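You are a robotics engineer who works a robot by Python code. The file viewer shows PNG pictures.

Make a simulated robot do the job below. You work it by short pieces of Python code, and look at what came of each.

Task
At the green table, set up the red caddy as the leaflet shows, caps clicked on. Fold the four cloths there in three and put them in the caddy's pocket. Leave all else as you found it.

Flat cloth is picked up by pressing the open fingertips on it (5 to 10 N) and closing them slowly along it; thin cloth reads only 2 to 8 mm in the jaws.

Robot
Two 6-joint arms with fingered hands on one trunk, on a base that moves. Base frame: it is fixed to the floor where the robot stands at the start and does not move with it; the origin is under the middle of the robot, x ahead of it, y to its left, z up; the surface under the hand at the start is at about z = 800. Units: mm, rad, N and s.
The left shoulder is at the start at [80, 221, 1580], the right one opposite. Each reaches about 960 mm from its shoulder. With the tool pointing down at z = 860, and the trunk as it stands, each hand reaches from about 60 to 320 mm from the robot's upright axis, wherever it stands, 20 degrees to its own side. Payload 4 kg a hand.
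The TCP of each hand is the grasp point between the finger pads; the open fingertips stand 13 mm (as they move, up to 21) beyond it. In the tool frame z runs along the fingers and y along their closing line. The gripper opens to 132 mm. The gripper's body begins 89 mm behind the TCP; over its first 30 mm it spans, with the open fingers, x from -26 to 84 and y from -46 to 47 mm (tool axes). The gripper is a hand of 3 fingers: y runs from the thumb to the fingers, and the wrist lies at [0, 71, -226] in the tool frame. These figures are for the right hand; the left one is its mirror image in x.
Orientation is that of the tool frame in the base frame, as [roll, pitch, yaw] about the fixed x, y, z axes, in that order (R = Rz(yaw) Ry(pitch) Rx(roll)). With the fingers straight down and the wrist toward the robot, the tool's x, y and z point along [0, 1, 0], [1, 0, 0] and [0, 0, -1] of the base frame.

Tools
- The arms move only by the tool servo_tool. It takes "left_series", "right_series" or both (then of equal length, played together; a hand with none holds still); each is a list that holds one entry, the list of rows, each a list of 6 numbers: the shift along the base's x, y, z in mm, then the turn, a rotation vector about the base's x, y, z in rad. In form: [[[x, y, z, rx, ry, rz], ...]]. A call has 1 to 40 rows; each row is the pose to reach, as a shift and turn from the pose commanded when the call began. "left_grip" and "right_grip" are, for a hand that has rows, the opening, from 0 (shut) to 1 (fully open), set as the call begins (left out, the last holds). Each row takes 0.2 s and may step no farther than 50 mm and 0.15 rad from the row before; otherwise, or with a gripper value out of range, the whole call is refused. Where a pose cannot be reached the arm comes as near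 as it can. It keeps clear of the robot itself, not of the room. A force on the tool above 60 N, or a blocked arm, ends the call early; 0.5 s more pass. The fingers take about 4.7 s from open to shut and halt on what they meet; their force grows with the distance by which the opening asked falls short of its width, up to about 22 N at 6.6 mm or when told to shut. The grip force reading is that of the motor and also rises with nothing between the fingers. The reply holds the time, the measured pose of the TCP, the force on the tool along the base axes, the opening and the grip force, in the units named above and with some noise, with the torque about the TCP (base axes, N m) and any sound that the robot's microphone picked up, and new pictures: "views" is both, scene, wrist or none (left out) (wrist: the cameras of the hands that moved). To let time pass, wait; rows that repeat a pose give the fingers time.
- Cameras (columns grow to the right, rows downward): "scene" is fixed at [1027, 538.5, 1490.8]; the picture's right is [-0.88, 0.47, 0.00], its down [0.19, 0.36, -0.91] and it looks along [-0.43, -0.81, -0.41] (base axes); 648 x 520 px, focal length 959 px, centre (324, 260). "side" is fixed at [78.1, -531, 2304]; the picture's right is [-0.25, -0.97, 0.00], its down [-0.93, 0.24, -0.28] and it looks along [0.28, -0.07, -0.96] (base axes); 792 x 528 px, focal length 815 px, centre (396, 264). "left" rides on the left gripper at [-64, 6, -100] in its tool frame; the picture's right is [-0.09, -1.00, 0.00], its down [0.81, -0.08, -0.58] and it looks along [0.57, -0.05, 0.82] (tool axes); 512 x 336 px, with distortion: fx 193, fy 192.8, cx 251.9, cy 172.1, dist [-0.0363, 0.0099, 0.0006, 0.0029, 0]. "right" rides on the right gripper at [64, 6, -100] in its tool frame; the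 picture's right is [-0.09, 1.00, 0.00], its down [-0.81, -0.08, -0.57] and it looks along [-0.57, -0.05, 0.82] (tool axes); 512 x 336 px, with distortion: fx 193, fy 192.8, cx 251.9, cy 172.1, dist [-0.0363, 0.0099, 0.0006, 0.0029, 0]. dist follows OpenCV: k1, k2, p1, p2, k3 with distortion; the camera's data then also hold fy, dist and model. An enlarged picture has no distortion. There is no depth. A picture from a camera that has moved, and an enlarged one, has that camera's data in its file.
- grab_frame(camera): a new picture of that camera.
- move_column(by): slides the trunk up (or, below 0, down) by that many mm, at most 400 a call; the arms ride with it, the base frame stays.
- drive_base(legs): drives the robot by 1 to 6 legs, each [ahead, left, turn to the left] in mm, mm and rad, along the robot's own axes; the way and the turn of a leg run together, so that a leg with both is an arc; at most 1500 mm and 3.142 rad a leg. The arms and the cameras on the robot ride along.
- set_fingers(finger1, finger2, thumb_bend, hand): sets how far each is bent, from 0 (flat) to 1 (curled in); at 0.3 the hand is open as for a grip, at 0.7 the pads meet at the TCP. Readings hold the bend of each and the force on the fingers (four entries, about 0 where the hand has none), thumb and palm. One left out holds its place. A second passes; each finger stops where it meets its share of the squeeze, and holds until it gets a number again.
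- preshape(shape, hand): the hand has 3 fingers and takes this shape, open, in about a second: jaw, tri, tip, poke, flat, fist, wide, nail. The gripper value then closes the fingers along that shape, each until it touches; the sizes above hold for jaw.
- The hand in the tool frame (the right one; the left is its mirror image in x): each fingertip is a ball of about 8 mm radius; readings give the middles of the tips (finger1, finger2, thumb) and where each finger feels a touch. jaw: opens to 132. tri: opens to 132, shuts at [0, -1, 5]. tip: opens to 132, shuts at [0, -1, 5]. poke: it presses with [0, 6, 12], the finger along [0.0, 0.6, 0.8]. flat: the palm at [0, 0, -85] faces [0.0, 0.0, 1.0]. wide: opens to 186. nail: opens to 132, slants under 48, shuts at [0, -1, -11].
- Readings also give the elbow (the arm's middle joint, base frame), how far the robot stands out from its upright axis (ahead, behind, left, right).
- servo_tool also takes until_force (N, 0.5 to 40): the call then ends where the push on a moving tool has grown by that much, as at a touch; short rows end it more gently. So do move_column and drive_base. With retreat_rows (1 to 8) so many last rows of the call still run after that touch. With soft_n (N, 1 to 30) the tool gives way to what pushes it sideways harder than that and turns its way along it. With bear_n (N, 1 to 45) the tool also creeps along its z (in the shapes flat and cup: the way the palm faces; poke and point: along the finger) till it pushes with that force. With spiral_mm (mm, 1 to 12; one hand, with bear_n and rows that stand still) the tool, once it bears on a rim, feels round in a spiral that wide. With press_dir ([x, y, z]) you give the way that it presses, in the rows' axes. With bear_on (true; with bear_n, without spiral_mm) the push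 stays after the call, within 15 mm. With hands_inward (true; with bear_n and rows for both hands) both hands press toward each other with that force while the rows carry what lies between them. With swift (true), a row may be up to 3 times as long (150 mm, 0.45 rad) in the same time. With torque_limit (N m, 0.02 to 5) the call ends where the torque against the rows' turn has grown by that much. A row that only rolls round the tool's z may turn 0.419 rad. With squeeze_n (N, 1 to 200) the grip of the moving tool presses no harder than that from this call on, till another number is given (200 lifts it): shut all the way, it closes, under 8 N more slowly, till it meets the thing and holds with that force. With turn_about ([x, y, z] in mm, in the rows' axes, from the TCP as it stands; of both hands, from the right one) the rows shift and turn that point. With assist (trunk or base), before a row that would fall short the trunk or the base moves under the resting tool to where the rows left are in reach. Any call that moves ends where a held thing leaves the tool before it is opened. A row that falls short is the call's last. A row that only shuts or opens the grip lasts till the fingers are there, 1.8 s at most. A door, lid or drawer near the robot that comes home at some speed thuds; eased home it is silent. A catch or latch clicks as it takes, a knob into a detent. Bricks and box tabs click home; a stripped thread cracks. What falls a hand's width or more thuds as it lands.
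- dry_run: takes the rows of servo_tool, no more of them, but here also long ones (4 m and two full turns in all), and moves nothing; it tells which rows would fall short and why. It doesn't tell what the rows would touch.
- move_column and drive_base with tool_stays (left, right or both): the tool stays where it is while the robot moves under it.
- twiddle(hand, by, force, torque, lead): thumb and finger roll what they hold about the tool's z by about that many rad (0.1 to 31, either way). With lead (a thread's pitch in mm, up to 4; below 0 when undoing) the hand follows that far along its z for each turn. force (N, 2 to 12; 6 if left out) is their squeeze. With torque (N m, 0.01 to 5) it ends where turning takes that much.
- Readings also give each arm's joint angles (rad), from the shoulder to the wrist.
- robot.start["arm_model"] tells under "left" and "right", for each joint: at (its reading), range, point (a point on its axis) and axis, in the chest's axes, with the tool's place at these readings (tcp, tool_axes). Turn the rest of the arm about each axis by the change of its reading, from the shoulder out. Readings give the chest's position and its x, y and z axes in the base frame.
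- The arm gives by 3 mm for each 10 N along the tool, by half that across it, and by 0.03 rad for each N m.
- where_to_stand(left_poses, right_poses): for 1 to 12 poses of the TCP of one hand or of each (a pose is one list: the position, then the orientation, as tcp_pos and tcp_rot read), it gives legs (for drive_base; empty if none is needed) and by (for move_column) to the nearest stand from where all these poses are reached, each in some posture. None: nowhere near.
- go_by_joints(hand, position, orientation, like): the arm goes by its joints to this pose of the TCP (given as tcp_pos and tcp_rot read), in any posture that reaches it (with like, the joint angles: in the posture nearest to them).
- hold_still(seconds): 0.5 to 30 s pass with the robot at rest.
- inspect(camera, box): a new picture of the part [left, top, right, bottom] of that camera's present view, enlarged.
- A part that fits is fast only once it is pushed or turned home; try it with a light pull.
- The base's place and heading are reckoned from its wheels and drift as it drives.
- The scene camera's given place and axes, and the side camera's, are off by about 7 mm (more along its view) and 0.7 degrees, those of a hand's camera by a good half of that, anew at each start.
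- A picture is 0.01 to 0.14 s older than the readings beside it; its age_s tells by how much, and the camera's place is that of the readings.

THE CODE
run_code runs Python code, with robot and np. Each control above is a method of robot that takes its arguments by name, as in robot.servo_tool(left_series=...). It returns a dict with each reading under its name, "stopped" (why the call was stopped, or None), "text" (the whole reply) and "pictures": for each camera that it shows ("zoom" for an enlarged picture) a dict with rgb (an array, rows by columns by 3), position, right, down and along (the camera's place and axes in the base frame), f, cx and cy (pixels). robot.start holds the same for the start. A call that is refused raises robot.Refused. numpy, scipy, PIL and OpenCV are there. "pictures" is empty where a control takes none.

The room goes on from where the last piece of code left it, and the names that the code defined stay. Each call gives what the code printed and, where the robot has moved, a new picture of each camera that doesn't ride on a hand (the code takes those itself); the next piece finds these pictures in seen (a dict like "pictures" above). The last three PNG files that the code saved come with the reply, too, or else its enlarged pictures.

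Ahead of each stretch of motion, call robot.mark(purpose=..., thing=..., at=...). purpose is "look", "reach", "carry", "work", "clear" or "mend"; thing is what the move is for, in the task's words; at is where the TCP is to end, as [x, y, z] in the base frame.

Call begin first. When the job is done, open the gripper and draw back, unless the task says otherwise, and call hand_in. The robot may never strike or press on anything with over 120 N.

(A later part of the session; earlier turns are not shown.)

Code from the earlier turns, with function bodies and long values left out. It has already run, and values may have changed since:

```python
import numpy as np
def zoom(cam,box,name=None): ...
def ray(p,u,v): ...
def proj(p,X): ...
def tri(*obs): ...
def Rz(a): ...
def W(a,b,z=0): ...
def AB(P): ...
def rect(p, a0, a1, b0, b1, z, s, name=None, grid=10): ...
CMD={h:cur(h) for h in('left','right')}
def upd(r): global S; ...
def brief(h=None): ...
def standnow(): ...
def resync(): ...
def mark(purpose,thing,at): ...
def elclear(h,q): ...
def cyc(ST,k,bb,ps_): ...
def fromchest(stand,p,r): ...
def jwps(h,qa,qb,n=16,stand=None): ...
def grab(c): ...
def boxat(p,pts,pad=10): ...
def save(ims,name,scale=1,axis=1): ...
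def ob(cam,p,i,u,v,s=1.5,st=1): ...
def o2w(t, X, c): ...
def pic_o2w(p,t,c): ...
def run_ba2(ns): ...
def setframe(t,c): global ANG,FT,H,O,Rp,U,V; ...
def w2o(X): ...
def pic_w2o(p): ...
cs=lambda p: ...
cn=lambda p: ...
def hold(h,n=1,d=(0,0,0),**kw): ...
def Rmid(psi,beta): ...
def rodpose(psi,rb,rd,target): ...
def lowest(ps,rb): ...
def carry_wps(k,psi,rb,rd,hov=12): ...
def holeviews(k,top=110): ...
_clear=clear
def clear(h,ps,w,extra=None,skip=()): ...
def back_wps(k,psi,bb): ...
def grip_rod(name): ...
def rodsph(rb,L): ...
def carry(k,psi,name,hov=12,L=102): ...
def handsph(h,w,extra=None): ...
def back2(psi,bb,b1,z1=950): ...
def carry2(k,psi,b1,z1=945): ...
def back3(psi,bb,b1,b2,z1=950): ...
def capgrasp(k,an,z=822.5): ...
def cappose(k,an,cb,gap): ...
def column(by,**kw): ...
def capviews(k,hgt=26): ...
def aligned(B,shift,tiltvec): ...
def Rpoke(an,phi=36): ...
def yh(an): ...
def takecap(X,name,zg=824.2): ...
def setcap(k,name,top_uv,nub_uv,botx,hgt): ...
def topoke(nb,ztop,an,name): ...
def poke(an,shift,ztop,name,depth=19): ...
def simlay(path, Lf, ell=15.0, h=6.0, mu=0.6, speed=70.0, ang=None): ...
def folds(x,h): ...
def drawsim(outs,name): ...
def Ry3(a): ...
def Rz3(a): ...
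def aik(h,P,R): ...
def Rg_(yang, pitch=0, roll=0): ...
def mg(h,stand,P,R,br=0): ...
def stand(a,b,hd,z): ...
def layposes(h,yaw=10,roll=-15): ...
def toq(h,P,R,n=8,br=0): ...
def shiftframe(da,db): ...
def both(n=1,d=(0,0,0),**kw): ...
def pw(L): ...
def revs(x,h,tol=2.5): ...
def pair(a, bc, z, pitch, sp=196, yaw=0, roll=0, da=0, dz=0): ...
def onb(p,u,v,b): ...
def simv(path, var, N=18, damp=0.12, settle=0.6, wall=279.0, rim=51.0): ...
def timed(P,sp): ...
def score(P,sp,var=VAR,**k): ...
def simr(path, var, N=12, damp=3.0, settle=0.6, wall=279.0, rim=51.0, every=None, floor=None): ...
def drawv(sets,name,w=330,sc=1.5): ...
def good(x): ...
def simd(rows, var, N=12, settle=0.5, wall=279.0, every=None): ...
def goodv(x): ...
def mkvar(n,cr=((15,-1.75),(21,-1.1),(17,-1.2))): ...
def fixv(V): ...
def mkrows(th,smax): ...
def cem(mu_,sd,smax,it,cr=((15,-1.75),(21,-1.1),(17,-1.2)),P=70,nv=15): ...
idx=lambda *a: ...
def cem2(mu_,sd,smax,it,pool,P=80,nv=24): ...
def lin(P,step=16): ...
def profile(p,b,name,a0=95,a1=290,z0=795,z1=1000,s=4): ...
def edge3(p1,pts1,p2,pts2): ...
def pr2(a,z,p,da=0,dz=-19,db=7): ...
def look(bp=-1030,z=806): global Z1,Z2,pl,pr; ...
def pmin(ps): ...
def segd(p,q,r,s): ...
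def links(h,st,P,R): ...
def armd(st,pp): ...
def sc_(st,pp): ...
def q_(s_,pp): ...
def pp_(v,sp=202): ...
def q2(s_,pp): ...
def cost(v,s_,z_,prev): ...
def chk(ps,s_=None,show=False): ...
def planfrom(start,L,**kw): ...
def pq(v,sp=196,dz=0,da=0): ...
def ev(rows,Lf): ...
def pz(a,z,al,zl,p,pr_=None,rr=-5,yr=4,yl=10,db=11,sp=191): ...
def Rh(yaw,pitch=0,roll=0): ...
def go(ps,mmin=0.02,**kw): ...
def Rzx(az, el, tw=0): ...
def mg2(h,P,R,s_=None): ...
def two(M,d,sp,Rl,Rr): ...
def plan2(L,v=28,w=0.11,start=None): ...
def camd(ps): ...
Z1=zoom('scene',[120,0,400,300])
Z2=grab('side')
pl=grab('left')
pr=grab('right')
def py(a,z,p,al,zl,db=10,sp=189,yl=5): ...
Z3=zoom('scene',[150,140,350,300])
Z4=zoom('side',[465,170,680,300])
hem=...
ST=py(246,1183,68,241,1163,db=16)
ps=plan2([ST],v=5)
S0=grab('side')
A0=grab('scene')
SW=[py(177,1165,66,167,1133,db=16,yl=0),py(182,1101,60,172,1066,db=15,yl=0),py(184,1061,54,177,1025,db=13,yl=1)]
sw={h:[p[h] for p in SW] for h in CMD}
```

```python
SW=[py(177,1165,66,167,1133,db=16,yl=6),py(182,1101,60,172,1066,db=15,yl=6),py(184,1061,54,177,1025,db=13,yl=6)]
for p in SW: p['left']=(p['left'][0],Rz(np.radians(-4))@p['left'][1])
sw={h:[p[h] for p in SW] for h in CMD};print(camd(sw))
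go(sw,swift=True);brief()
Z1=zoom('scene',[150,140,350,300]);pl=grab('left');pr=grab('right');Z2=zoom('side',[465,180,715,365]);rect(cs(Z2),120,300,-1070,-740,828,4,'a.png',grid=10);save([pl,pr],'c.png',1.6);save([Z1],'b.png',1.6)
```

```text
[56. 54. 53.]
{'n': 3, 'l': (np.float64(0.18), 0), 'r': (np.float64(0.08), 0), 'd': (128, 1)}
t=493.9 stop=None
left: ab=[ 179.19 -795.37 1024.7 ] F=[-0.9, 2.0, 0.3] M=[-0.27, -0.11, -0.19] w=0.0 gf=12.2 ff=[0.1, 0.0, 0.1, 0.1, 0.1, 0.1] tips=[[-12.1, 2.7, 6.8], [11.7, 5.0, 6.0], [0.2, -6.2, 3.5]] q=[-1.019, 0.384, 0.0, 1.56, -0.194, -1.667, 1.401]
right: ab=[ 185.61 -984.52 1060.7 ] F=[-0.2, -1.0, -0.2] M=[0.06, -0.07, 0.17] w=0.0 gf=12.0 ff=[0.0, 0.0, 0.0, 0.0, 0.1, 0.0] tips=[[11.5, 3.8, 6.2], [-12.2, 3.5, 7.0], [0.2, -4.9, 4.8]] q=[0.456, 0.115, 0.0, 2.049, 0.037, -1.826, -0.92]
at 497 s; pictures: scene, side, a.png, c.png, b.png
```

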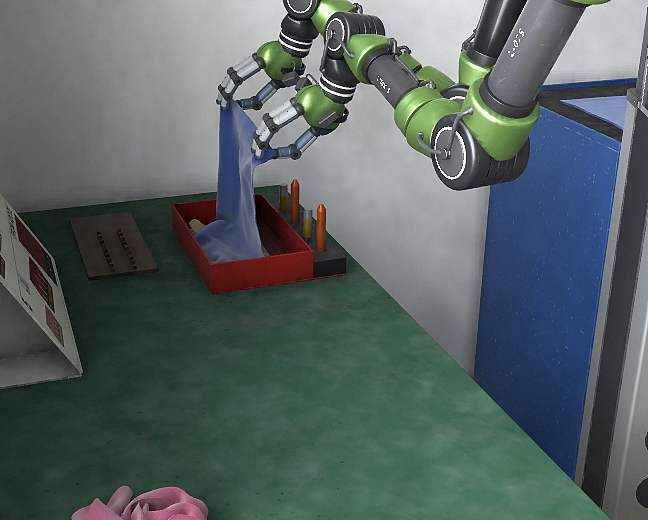

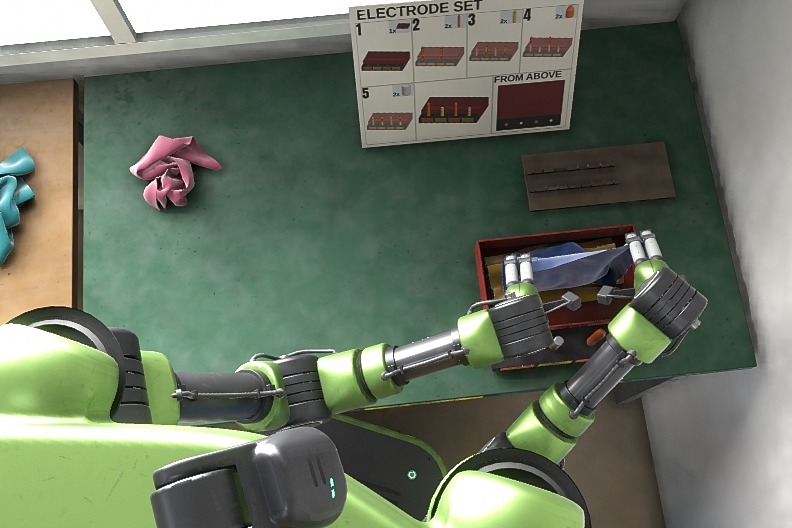

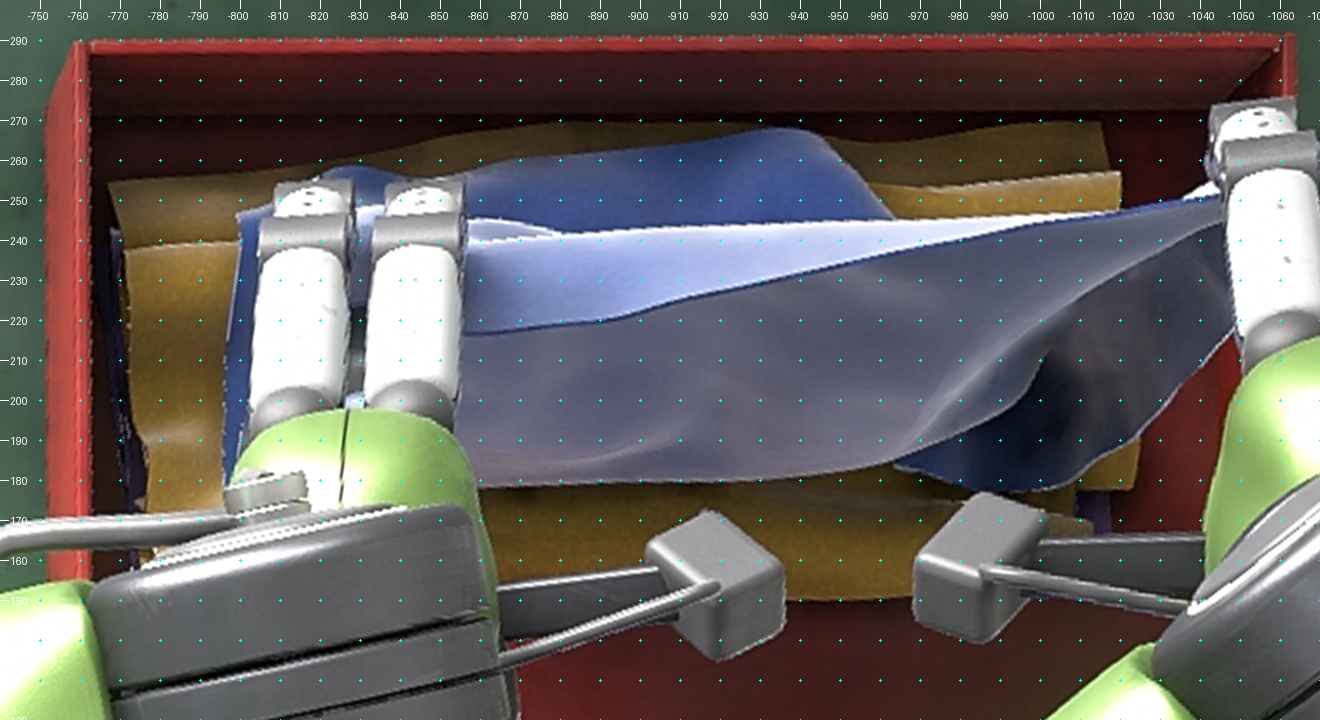

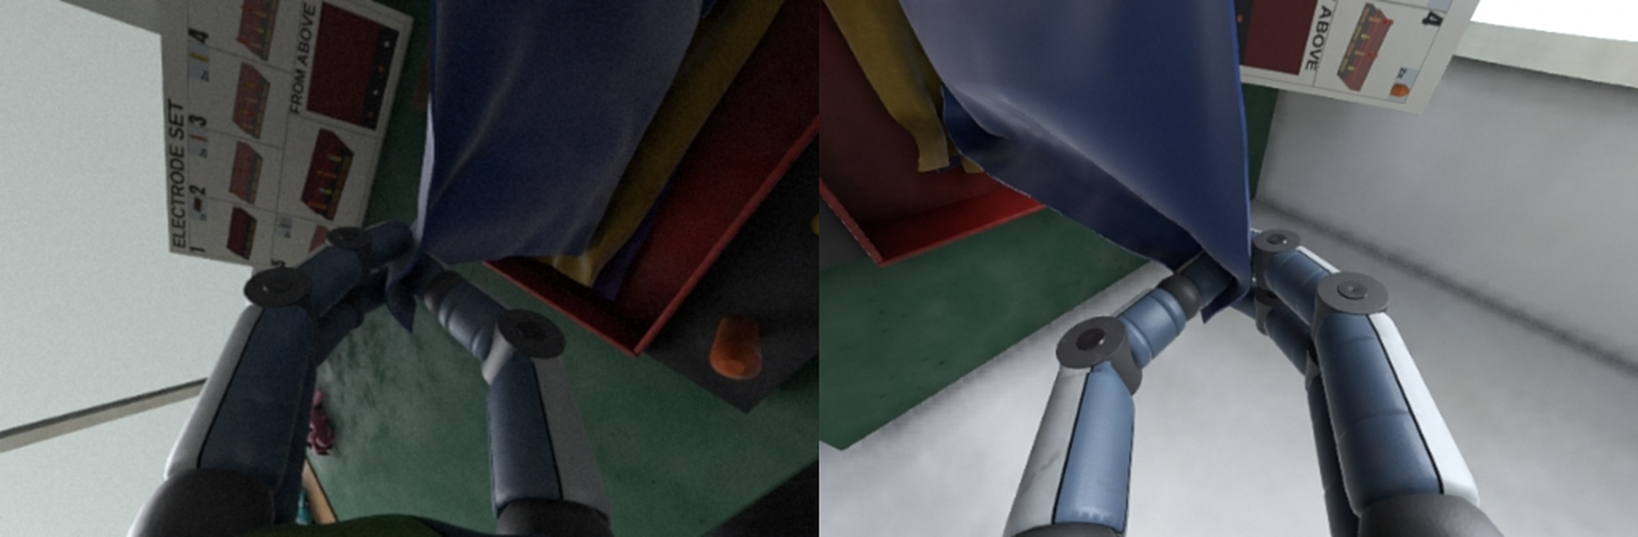

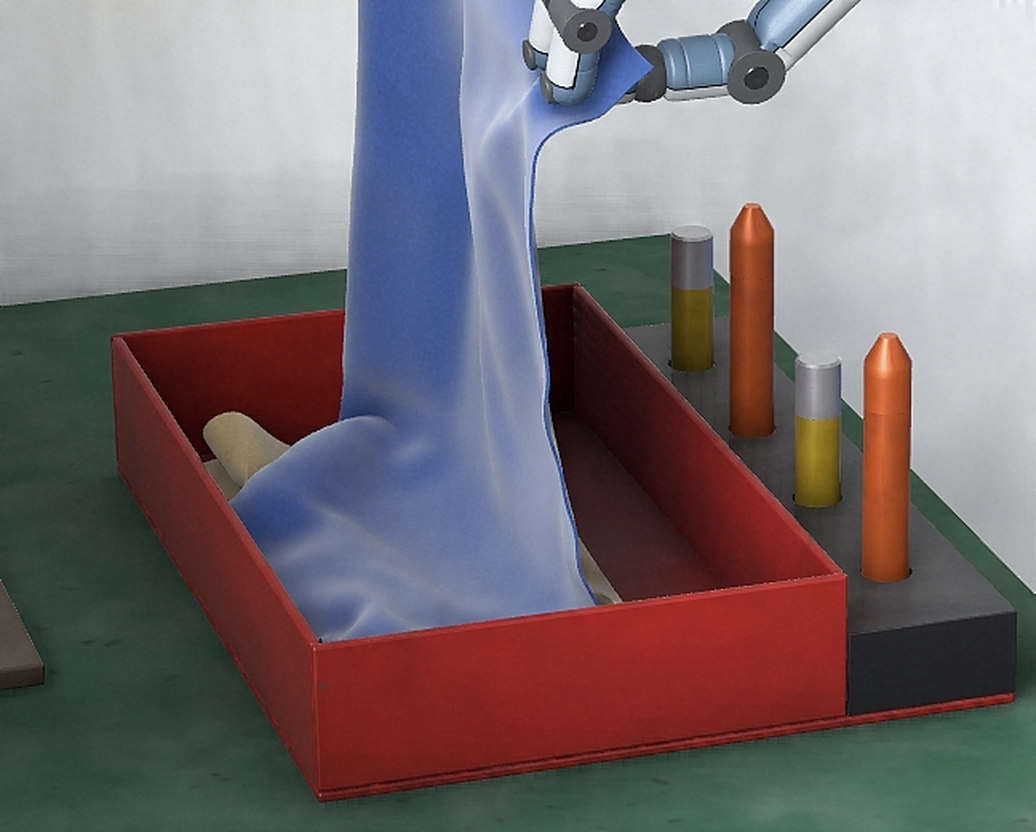

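```python
resync()
def pv(a,z,p,al,zl,db=16,sp=189,pl_=None,yl=6,gz=-4,yr=4,rr=None):
    return {'left':(W(al,-903+sp/2+db,zl),Rz(np.radians(gz))@Rg_(yl,p if pl_ is None else pl_,-9)),'right':(W(a,-903-sp/2+db,z),Rg_(yr,p,-5-min(6,p/8) if rr is None else rr))}
for a_ in (150,160,170,180):
    print(a_,[np.round(q2(standnow(),pv(a_,1205,p_,a_-8,1187)),2) for p_ in (68,73,78)])
ps=plan2([pv(180,1140,66,172,1116),pv(172,1205,74,164,1187)],v=18);print(camd(ps),chk(ps))
```

```text
150 [array([  0.07,  -0.03, 151.74]), array([  0.12,   0.07, 145.63]), array([  0.17,   0.17, 138.37])]
160 [array([  0.07,  -0.02, 152.61]), array([  0.13,   0.08, 146.81]), array([  0.18,   0.18, 139.76])]
170 [array([  0.08,  -0.01, 153.48]), array([  0.13,   0.09, 147.98]), array([  0.19,   0.19, 141.15])]
180 [array([  0.09,   0.  , 154.34]), array([  0.14,   0.1 , 149.08]), array([  0.2 ,   0.2 , 142.54])]
[53. 54. 54. 55. 55. 56. 57. 58. 58. 59. 59. 60.] {'n': 12, 'l': (np.float64(0.15), 11), 'r': (np.float64(0.11), 11), 'd': (131, 0)}
at 497 s; pictures: none, as the robot has not moved
```

```python
ps=plan2([pv(176,1140,67,168,1116),pv(156,1205,76,147,1187)],v=18)
mark('mend','blue cloth',ps['right'][-1][0])
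go(ps);upd(robot.hold_still(seconds=1.5));brief()
Z3=zoom('scene',[170,130,370,290]);Z4=zoom('side',[465,200,700,345]);save([Z3],'a.png',1.6);save([Z4],'b.png',1.8);pl=grab('left');pr=grab('right');save([pl,pr],'c.png',1.6)
```

```text
{'n': 12, 'l': (np.float64(0.15), 11), 'r': (np.float64(0.13), 11), 'd': (131, 0)}
t=502.6 stop=None
left: ab=[ 145.45 -792.   1188.  ] F=[-0.7, 1.0, -1.5] M=[-0.16, -0.28, -0.12] w=0.0 gf=12.0 ff=[0.0, 0.0, 0.0, 0.1, 0.1, 0.0] tips=[[-12.1, 2.7, 6.8], [11.7, 5.0, 6.0], [0.1, -6.8, 4.1]] q=[-1.206, 0.473, 0.0, 1.724, -0.649, -1.861, 1.346]
right: ab=[ 154.28 -981.   1205.7 ] F=[0.2, -1.0, -0.7] M=[0.0, -0.11, 0.17] w=0.0 gf=11.7 ff=[0.0, 0.1, 0.0, 0.0, 0.0, 0.0] tips=[[11.5, 3.8, 6.2], [-12.2, 3.5, 7.0], [0.2, -4.9, 4.8]] q=[0.675, 0.143, 0.0, 2.3, 0.461, -1.885, -0.908]
at 506 s; pictures: scene, side, a.png, b.png, c.png
```

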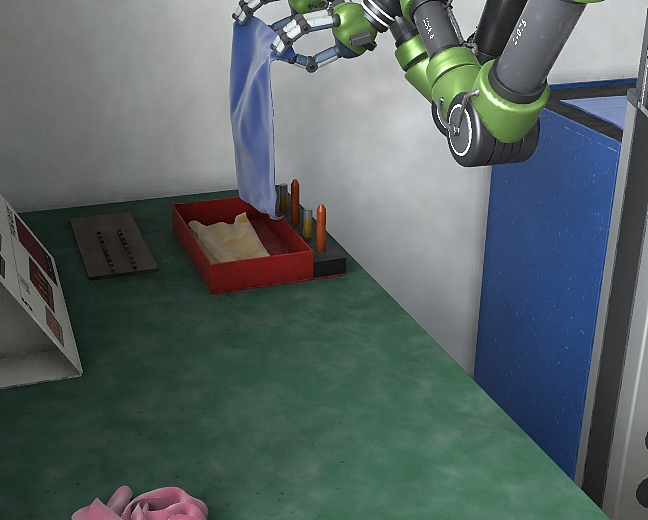

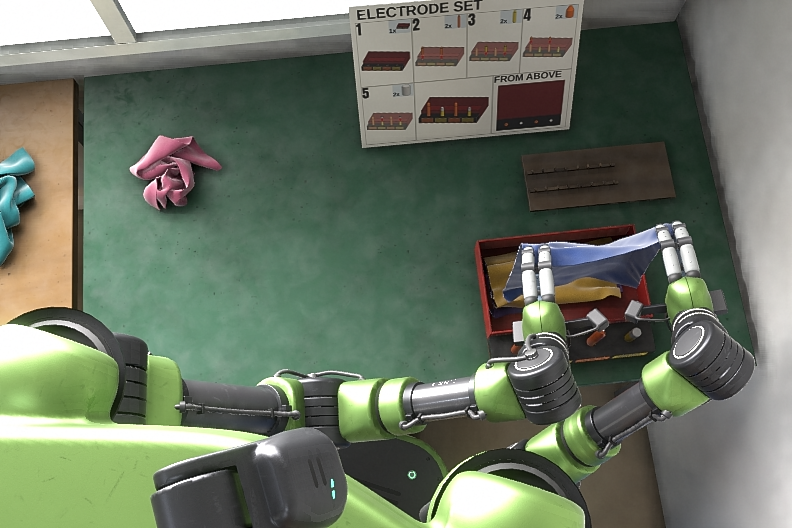

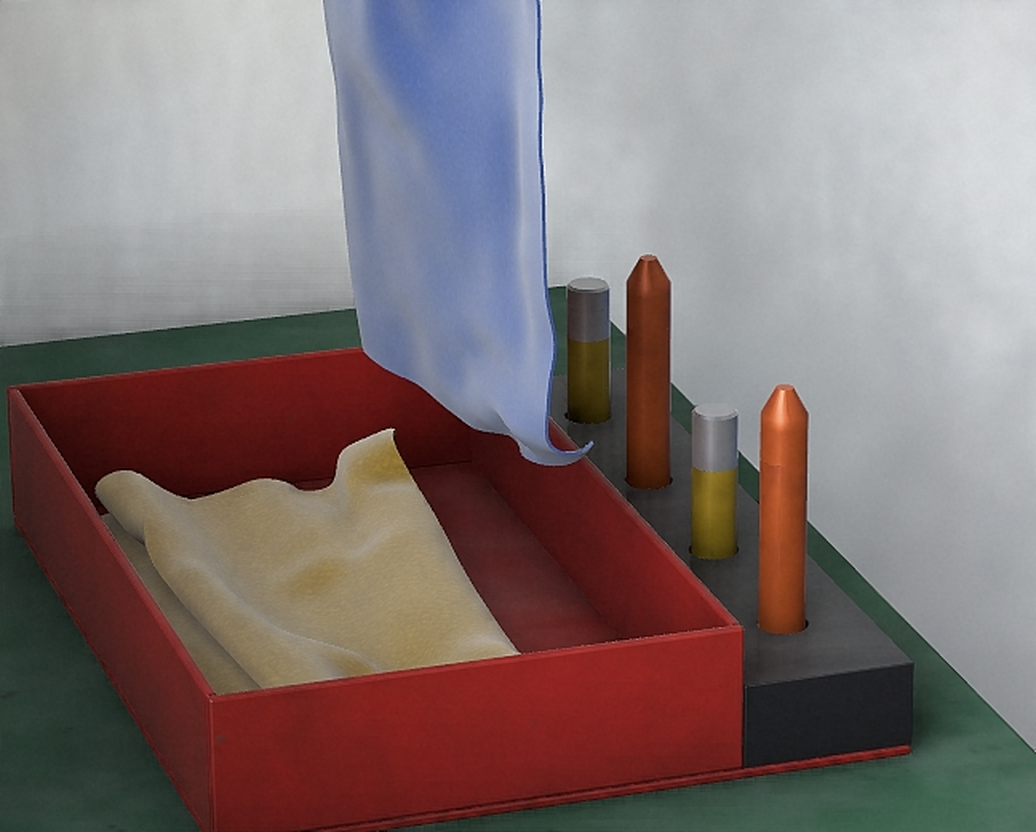

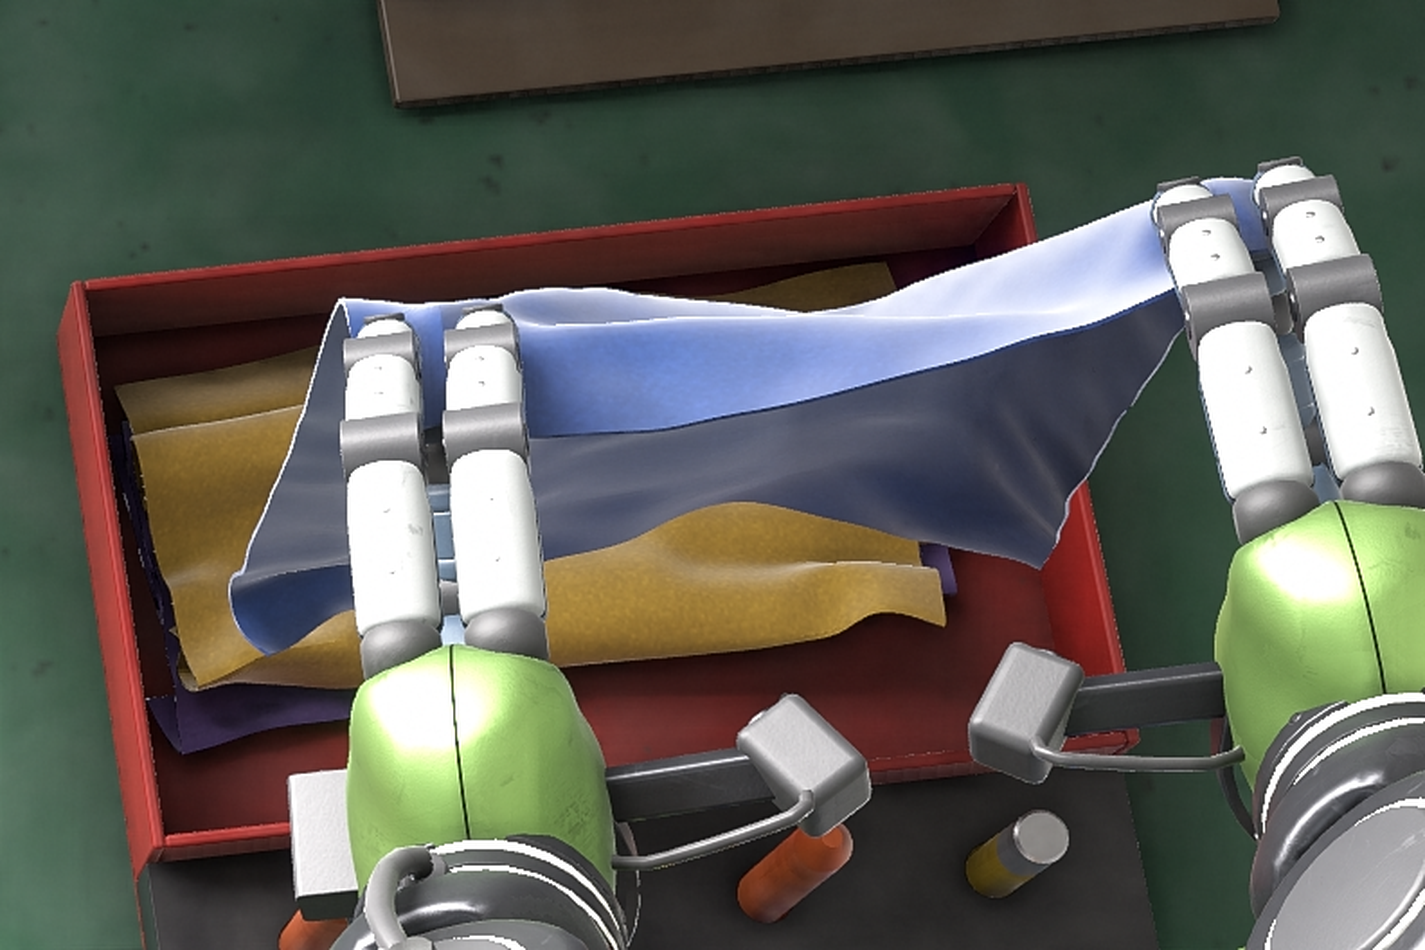

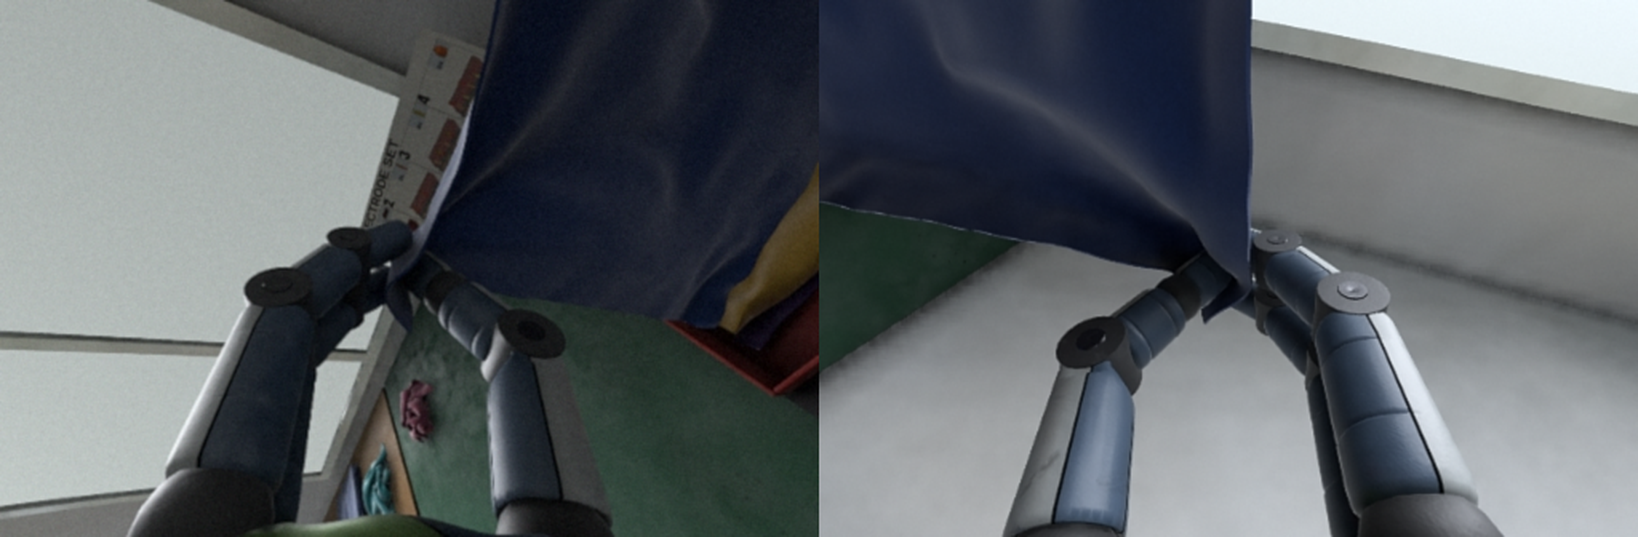

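```python
resync()
for nm,(u,v),(u2,v2) in (('crease',(550,435),(231,590)),('tip',(592,442),(268,652)),('right',(363,350),(1045,568))):
    X,e=tri((cn(Z3),u/1.6,v/1.6),(cs(Z4),u2/1.8,v2/1.8));print(nm,AB(X),e)
hem=[(u/1.6,v/1.6) for u,v in ((525,455),(515,436),(480,428),(455,412),(430,392),(410,378),(385,368),(363,350))]
for u,v in ((560,556),(640,535),(745,503),(850,522),(950,548)):
    o,d=ray(cs(Z4),u/1.8,v/1.8);best=None
    for z_ in np.arange(840,930,1.):
        X=o+d*(z_-o[2])/d[2];uv=proj(cn(Z3),X).ravel();P=np.array(hem);a=P[:-1];b=P[1:];t=np.clip(((uv-a)*(b-a)).sum(1)/((b-a)**2).sum(1),0,1);e=np.linalg.norm(a+t[:,None]*(b-a)-uv,axis=1).min()
        if best is None or e<best[0]: best=(e,X)
    print(AB(best[1]).round(),round(best[0],1))
```

```text
crease [ 161.9  -778.69  921.8 ] [0.9, 0.9]
tip [ 144.38 -788.11  913.8 ] [0.7, 0.7]
right [  155.95 -1033.4    863.2 ] [2.4, 2.4]
[ 169. -881.  898.] 0.8
[ 173. -906.  898.] 0.5
[ 179. -938.  898.] 0.6
[ 173. -972.  886.] 4.8
[  165. -1003.   875.] 5.4
at 506 s; pictures: none, as the robot has not moved
```

```python
ST=pv(147,1163,73,139,1146,db=18)
ps=plan2([ST],v=12)
SW=[pv(208,1147,69,200,1128,db=18),pv(238,1094,63,230,1068,db=17),pv(256,1052,58,248,1020,db=15)]
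sw={h:[p[h] for p in SW] for h in CMD};print(chk(sw),camd(sw))
mark('work','blue cloth',SW[-1]['right'][0])
go(ps);robot.hold_still(seconds=0.8);go(sw,swift=True);brief()
Z1=zoom('scene',[150,140,350,300]);pl=grab('left');pr=grab('right');Z2=zoom('side',[465,180,715,365]);rect(cs(Z2),120,300,-1070,-740,835,4,'a.png',grid=10);save([pl,pr],'c.png',1.6);save([Z1],'b.png',1.6)
```

```text
{'n': 3, 'l': (np.float64(0.25), 0), 'r': (np.float64(0.22), 0), 'd': (140, 1)} [58. 56. 54.]
{'n': 6, 'l': (np.float64(0.15), 0), 'r': (np.float64(0.13), 0), 'd': (131, 5)}
{'n': 3, 'l': (np.float64(0.25), 0), 'r': (np.float64(0.22), 0), 'd': (140, 1)}
t=511.6 stop=None
left: ab=[ 247.18 -793.15 1020.  ] F=[0.6, 1.4, -0.7] M=[-0.24, -0.07, -0.18] w=0.0 gf=12.3 ff=[0.0, 0.0, 0.0, 0.1, 0.1, 0.0] tips=[[-12.1, 2.7, 6.8], [11.7, 5.0, 6.0], [0.4, -5.4, 4.3]] q=[-0.916, 0.401, 0.0, 1.485, -0.237, -1.573, 1.311]
right: ab=[ 255.6  -982.11 1052.3 ] F=[-0.4, -1.3, -0.1] M=[0.07, -0.07, 0.2] w=0.0 gf=12.0 ff=[0.0, 0.0, 0.0, 0.1, 0.1, 0.0] tips=[[11.5, 3.8, 6.2], [-12.2, 3.5, 7.0], [0.2, -4.9, 4.8]] q=[0.353, 0.185, 0.0, 1.895, 0.051, -1.684, -0.817]
at 514 s; pictures: scene, side, a.png, c.png, b.png
```

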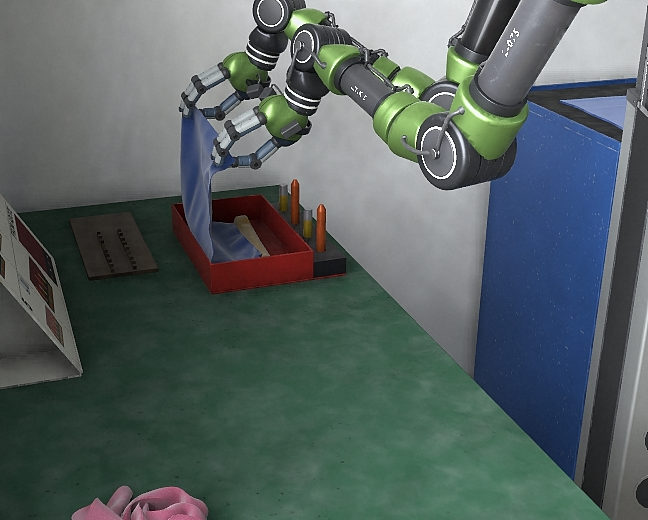

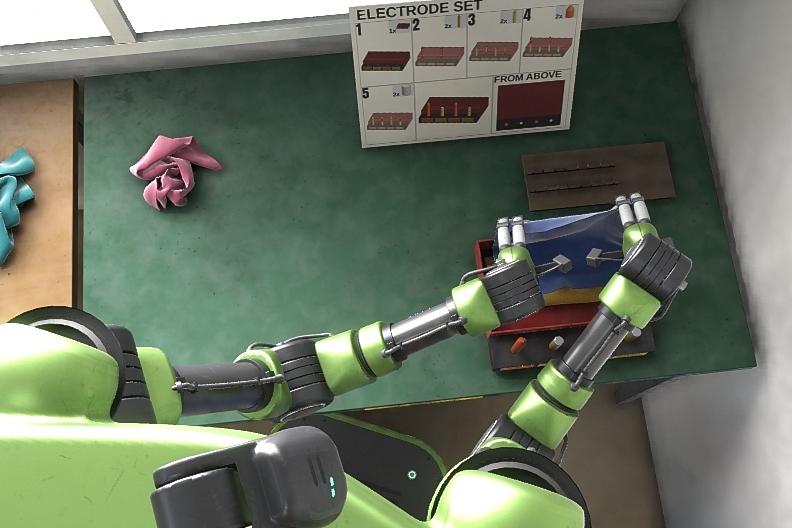

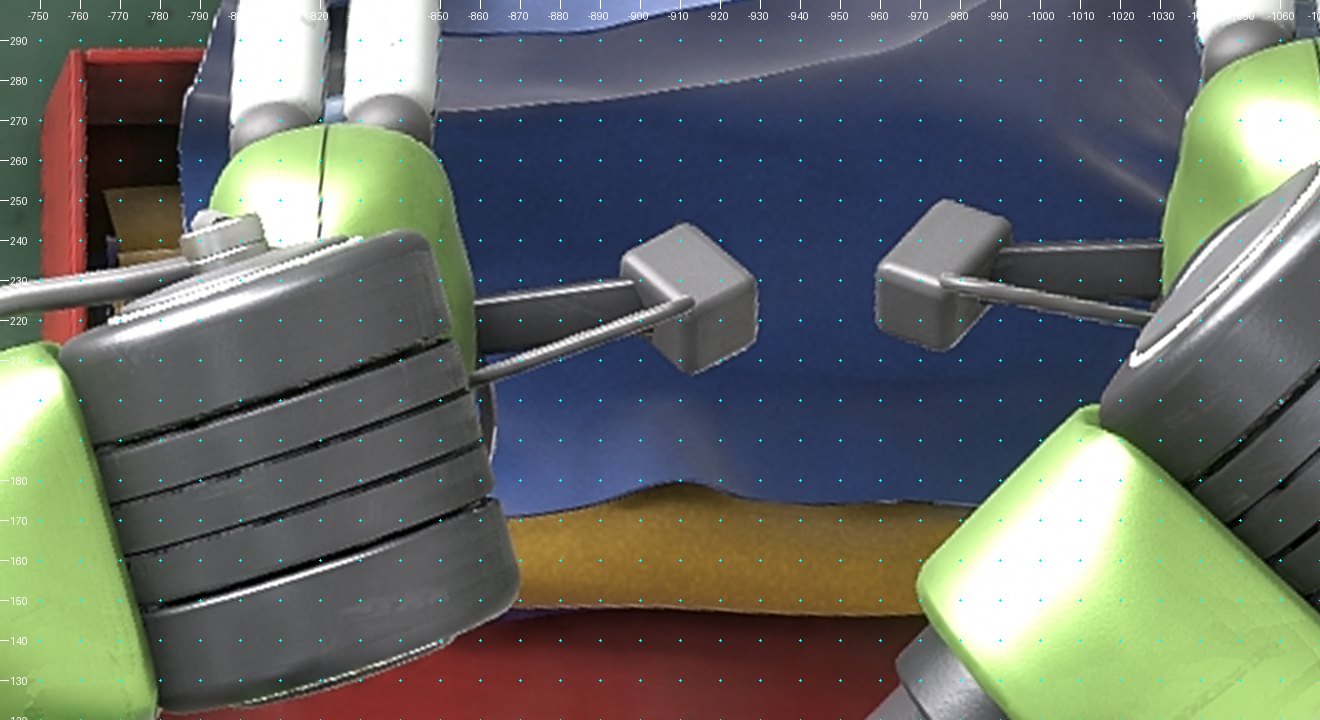

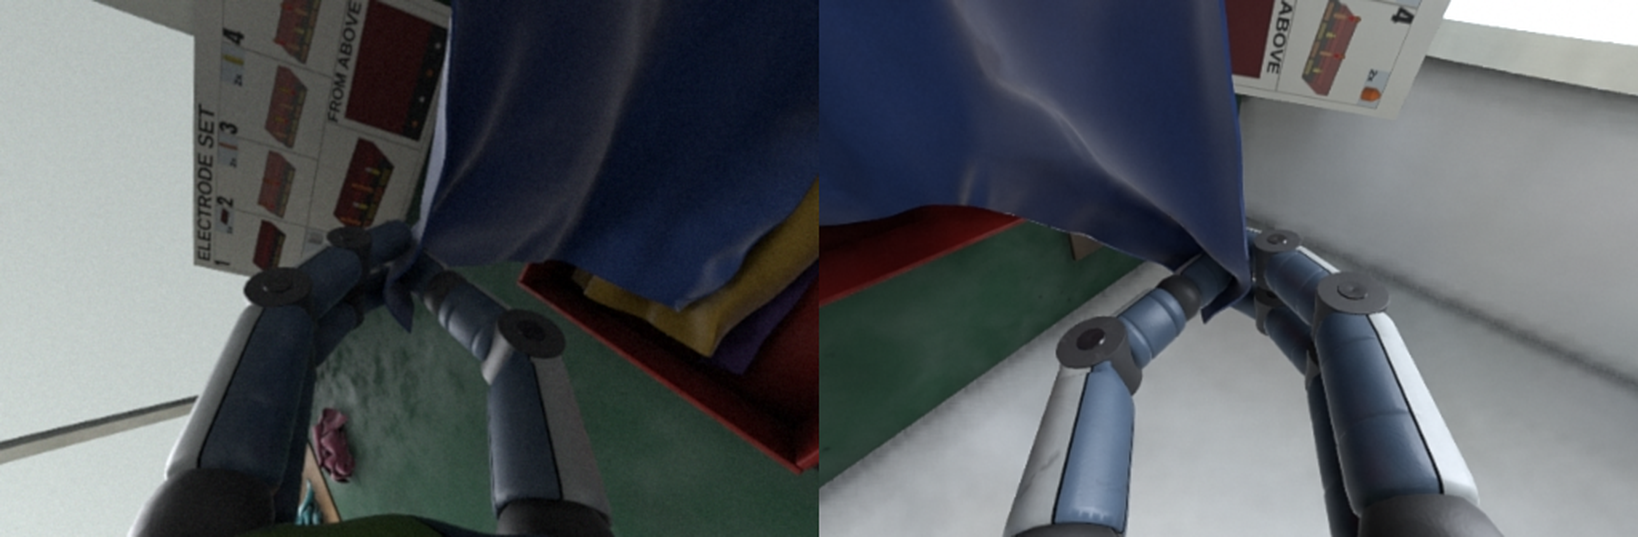

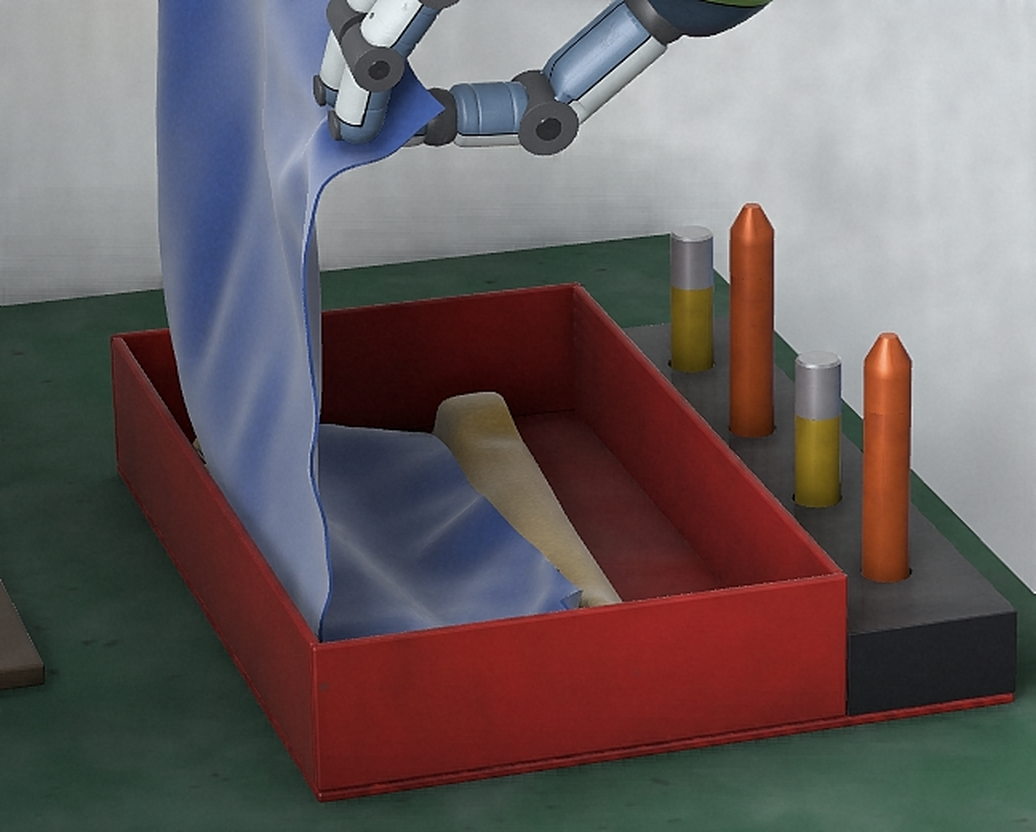

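```python
resync()
L=[pv(238,1046,55,232,1014,db=14),pv(190,1028,49,192,997,db=13,pl_=44,gz=-3),pv(137,950,30,144,928,db=11,pl_=18,gz=0,yl=8,yr=8,rr=-10),pv(139,934,26,147,914,db=11,pl_=11,gz=0,yl=9,yr=9,rr=-10)]
ps=plan2(L,v=15);print(chk(ps),camd(ps).min(),[clear(h,ps[h],0) for h in ps])
L3=[pv(162,918,23,168,899,db=11,pl_=8,gz=0,yl=9,yr=10,rr=-10),pv(195,894,18,195,883,db=11,pl_=6,gz=0,yl=9,yr=10,rr=-10),pv(225,879,14,218,873,db=11,pl_=5,gz=0,yl=9,yr=10,rr=-10),pv(251,868,11,236,866,db=11,pl_=4,gz=0,yl=9,yr=10,rr=-10)]
p3=plan2(L3,v=13,start=L[-1]);print(chk(p3),camd(p3).min(),[_clear(h,p3[h],0) for h in ps])
```

```text
{'n': 15, 'l': (np.float64(0.33), 7), 'r': (np.float64(0.14), 14), 'd': (140, 0)} 53.0 [{'r1': (20, 14.5, 32)}, {}]
{'n': 13, 'l': (np.float64(0.2), 12), 'r': (np.float64(0.14), 0), 'd': (166, 12)} 58.0 [{'wF': (16, 12, 25), 'wL': (16, 12, 27), 'r1': (21, 0, 32)}, {'wF': (10, 12, 17)}]
at 514 s; pictures: none, as the robot has not moved
```

```python
mark('work','blue cloth',L[-1]['right'][0])
go(ps);brief()
Z1=zoom('scene',[150,140,350,300]);pl=grab('left');pr=grab('right');Z2=zoom('side',[465,180,715,365]);rect(cs(Z2),120,300,-1070,-740,840,4,'a.png',grid=10);save([pl,pr],'c.png',1.6);save([Z1],'b.png',1.6)
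```

```text
{'n': 15, 'l': (np.float64(0.33), 7), 'r': (np.float64(0.14), 14), 'd': (140, 0)}
t=518.4 stop=None
left: ab=[ 147.81 -797.11  913.3 ] F=[-0.5, 1.0, -0.2] M=[-0.2, -0.1, 0.02] w=0.0 gf=11.6 ff=[0.0, 0.0, 0.1, 0.0, 0.1, 0.0] tips=[[-12.1, 2.7, 6.8], [11.7, 5.0, 6.0], [0.4, -5.4, 4.3]] q=[-0.777, 0.456, 0.0, 1.251, 0.564, -1.644, 1.349]
right: ab=[ 139.88 -986.23  934.  ] F=[-0.2, -0.2, 0.3] M=[0.01, -0.03, 0.05] w=0.0 gf=11.9 ff=[0.0, 0.0, 0.1, 0.0, 0.0, 0.1] tips=[[11.5, 3.8, 6.2], [-12.2, 3.5, 7.0], [-0.1, -4.9, 4.5]] q=[0.333, 0.122, 0.0, 1.778, -0.384, -1.871, -0.965]
at 519 s; pictures: scene, side, a.png, c.png, b.png
```

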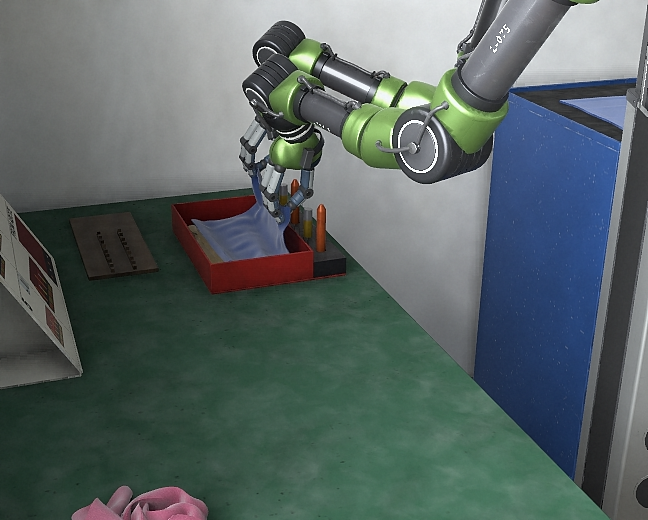

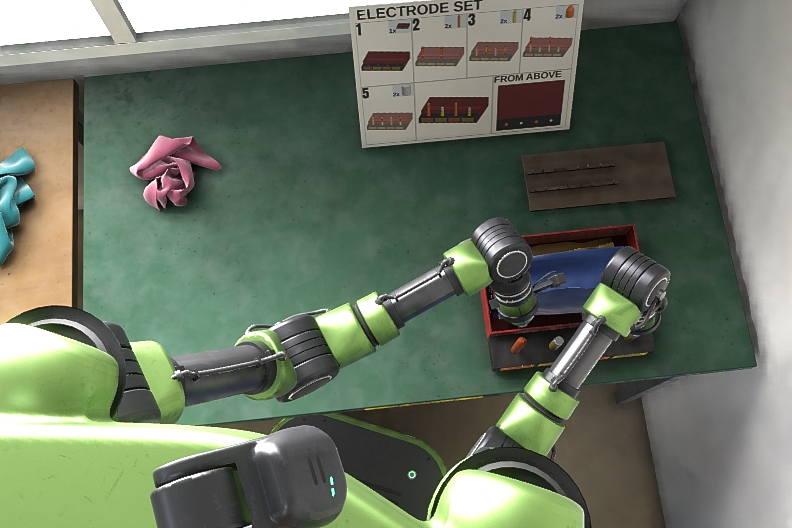

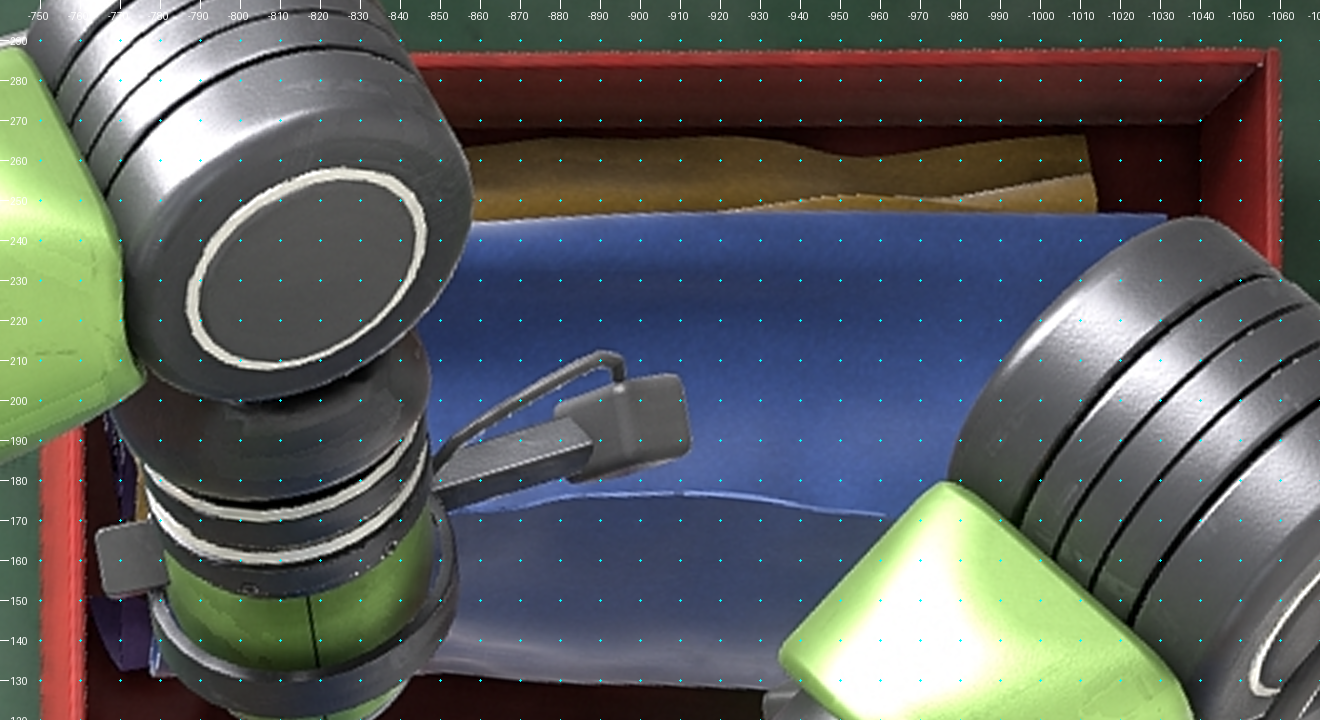

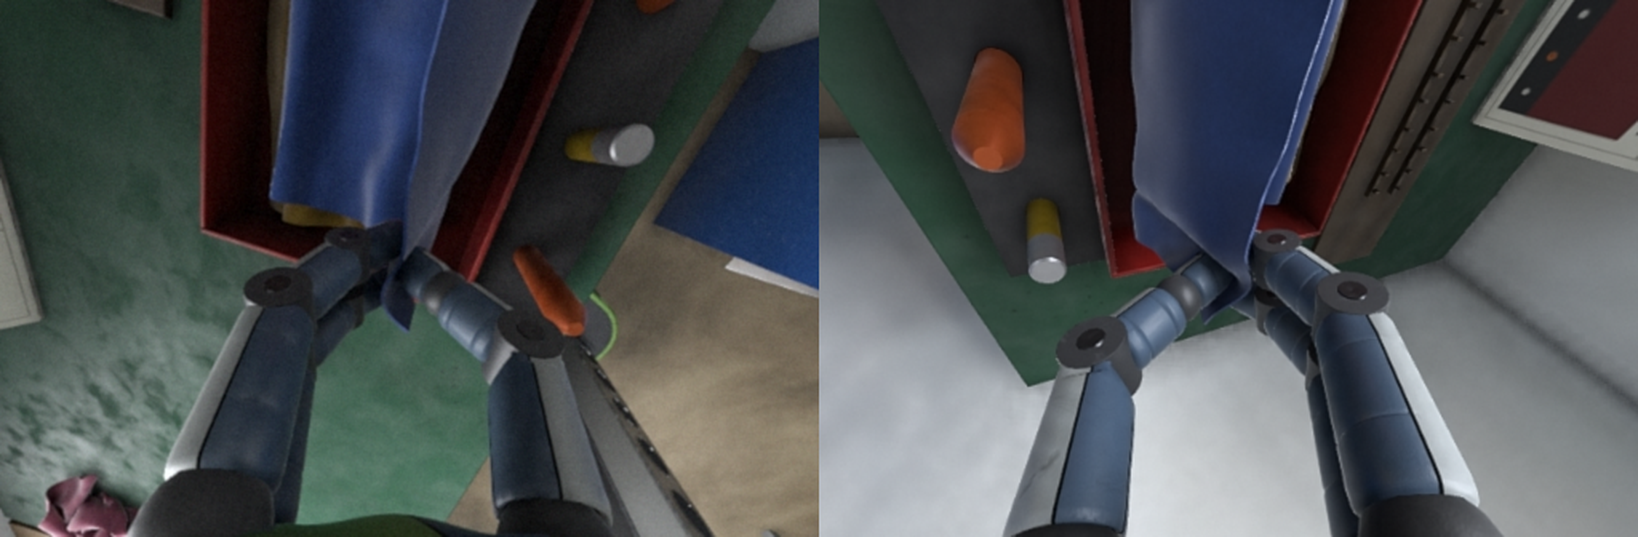

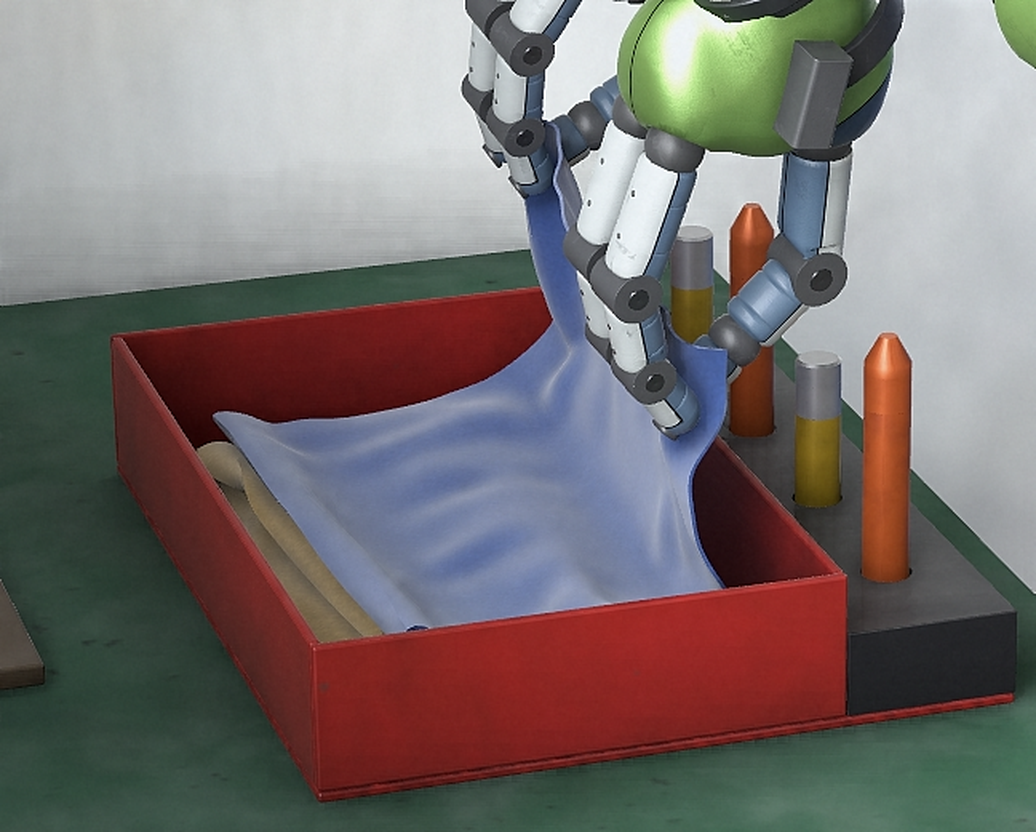

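```python
resync()
L=[pv(165,985,40,168,960,db=12,pl_=30,gz=-1,yl=8,yr=7,rr=-10),pv(232,1064,56,226,1034,db=14),pv(262,1046,56,255,1014,db=14),pv(263,1028,51,256,999,db=14,pl_=49)]
ps=plan2(L,v=20);print(camd(ps).min(),[clear(h,ps[h],0) for h in ps])
mark('mend','blue cloth',L[-1]['right'][0])
go(ps);brief()
Z1=zoom('scene',[150,140,350,300]);pl=grab('left');pr=grab('right');save([pl,pr],'c.png',1.6);save([Z1],'b.png',1.6);profile(cn(Z1),-1030,'a.png',z1=930,s=4)
```

```text
53.0 [{'r1': (21, 0.0, 32)}, {}]
{'n': 16, 'l': (np.float64(0.33), 7), 'r': (np.float64(0.15), 0), 'd': (140, 11)}
t=522.3 stop=None
left: ab=[ 255.95 -795.1   999.9 ] F=[-0.2, 1.1, -0.7] M=[-0.23, -0.14, -0.08] w=0.0 gf=11.8 ff=[0.1, 0.0, 0.0, 0.0, 0.0, 0.1] tips=[[-12.1, 2.7, 6.8], [11.7, 5.0, 6.0], [0.4, -5.4, 4.3]] q=[-0.843, 0.431, 0.0, 1.449, -0.063, -1.609, 1.248]
right: ab=[ 262.63 -983.21 1028.  ] F=[-0.3, -1.3, 0.3] M=[0.1, -0.03, 0.19] w=0.0 gf=12.2 ff=[0.1, 0.0, 0.1, 0.1, 0.1, 0.0] tips=[[11.5, 3.8, 6.2], [-12.2, 3.5, 7.0], [-0.1, -4.9, 4.5]] q=[0.304, 0.232, 0.0, 1.812, -0.051, -1.742, -0.794]
at 523 s; pictures: scene, side, c.png, b.png, a.png
```

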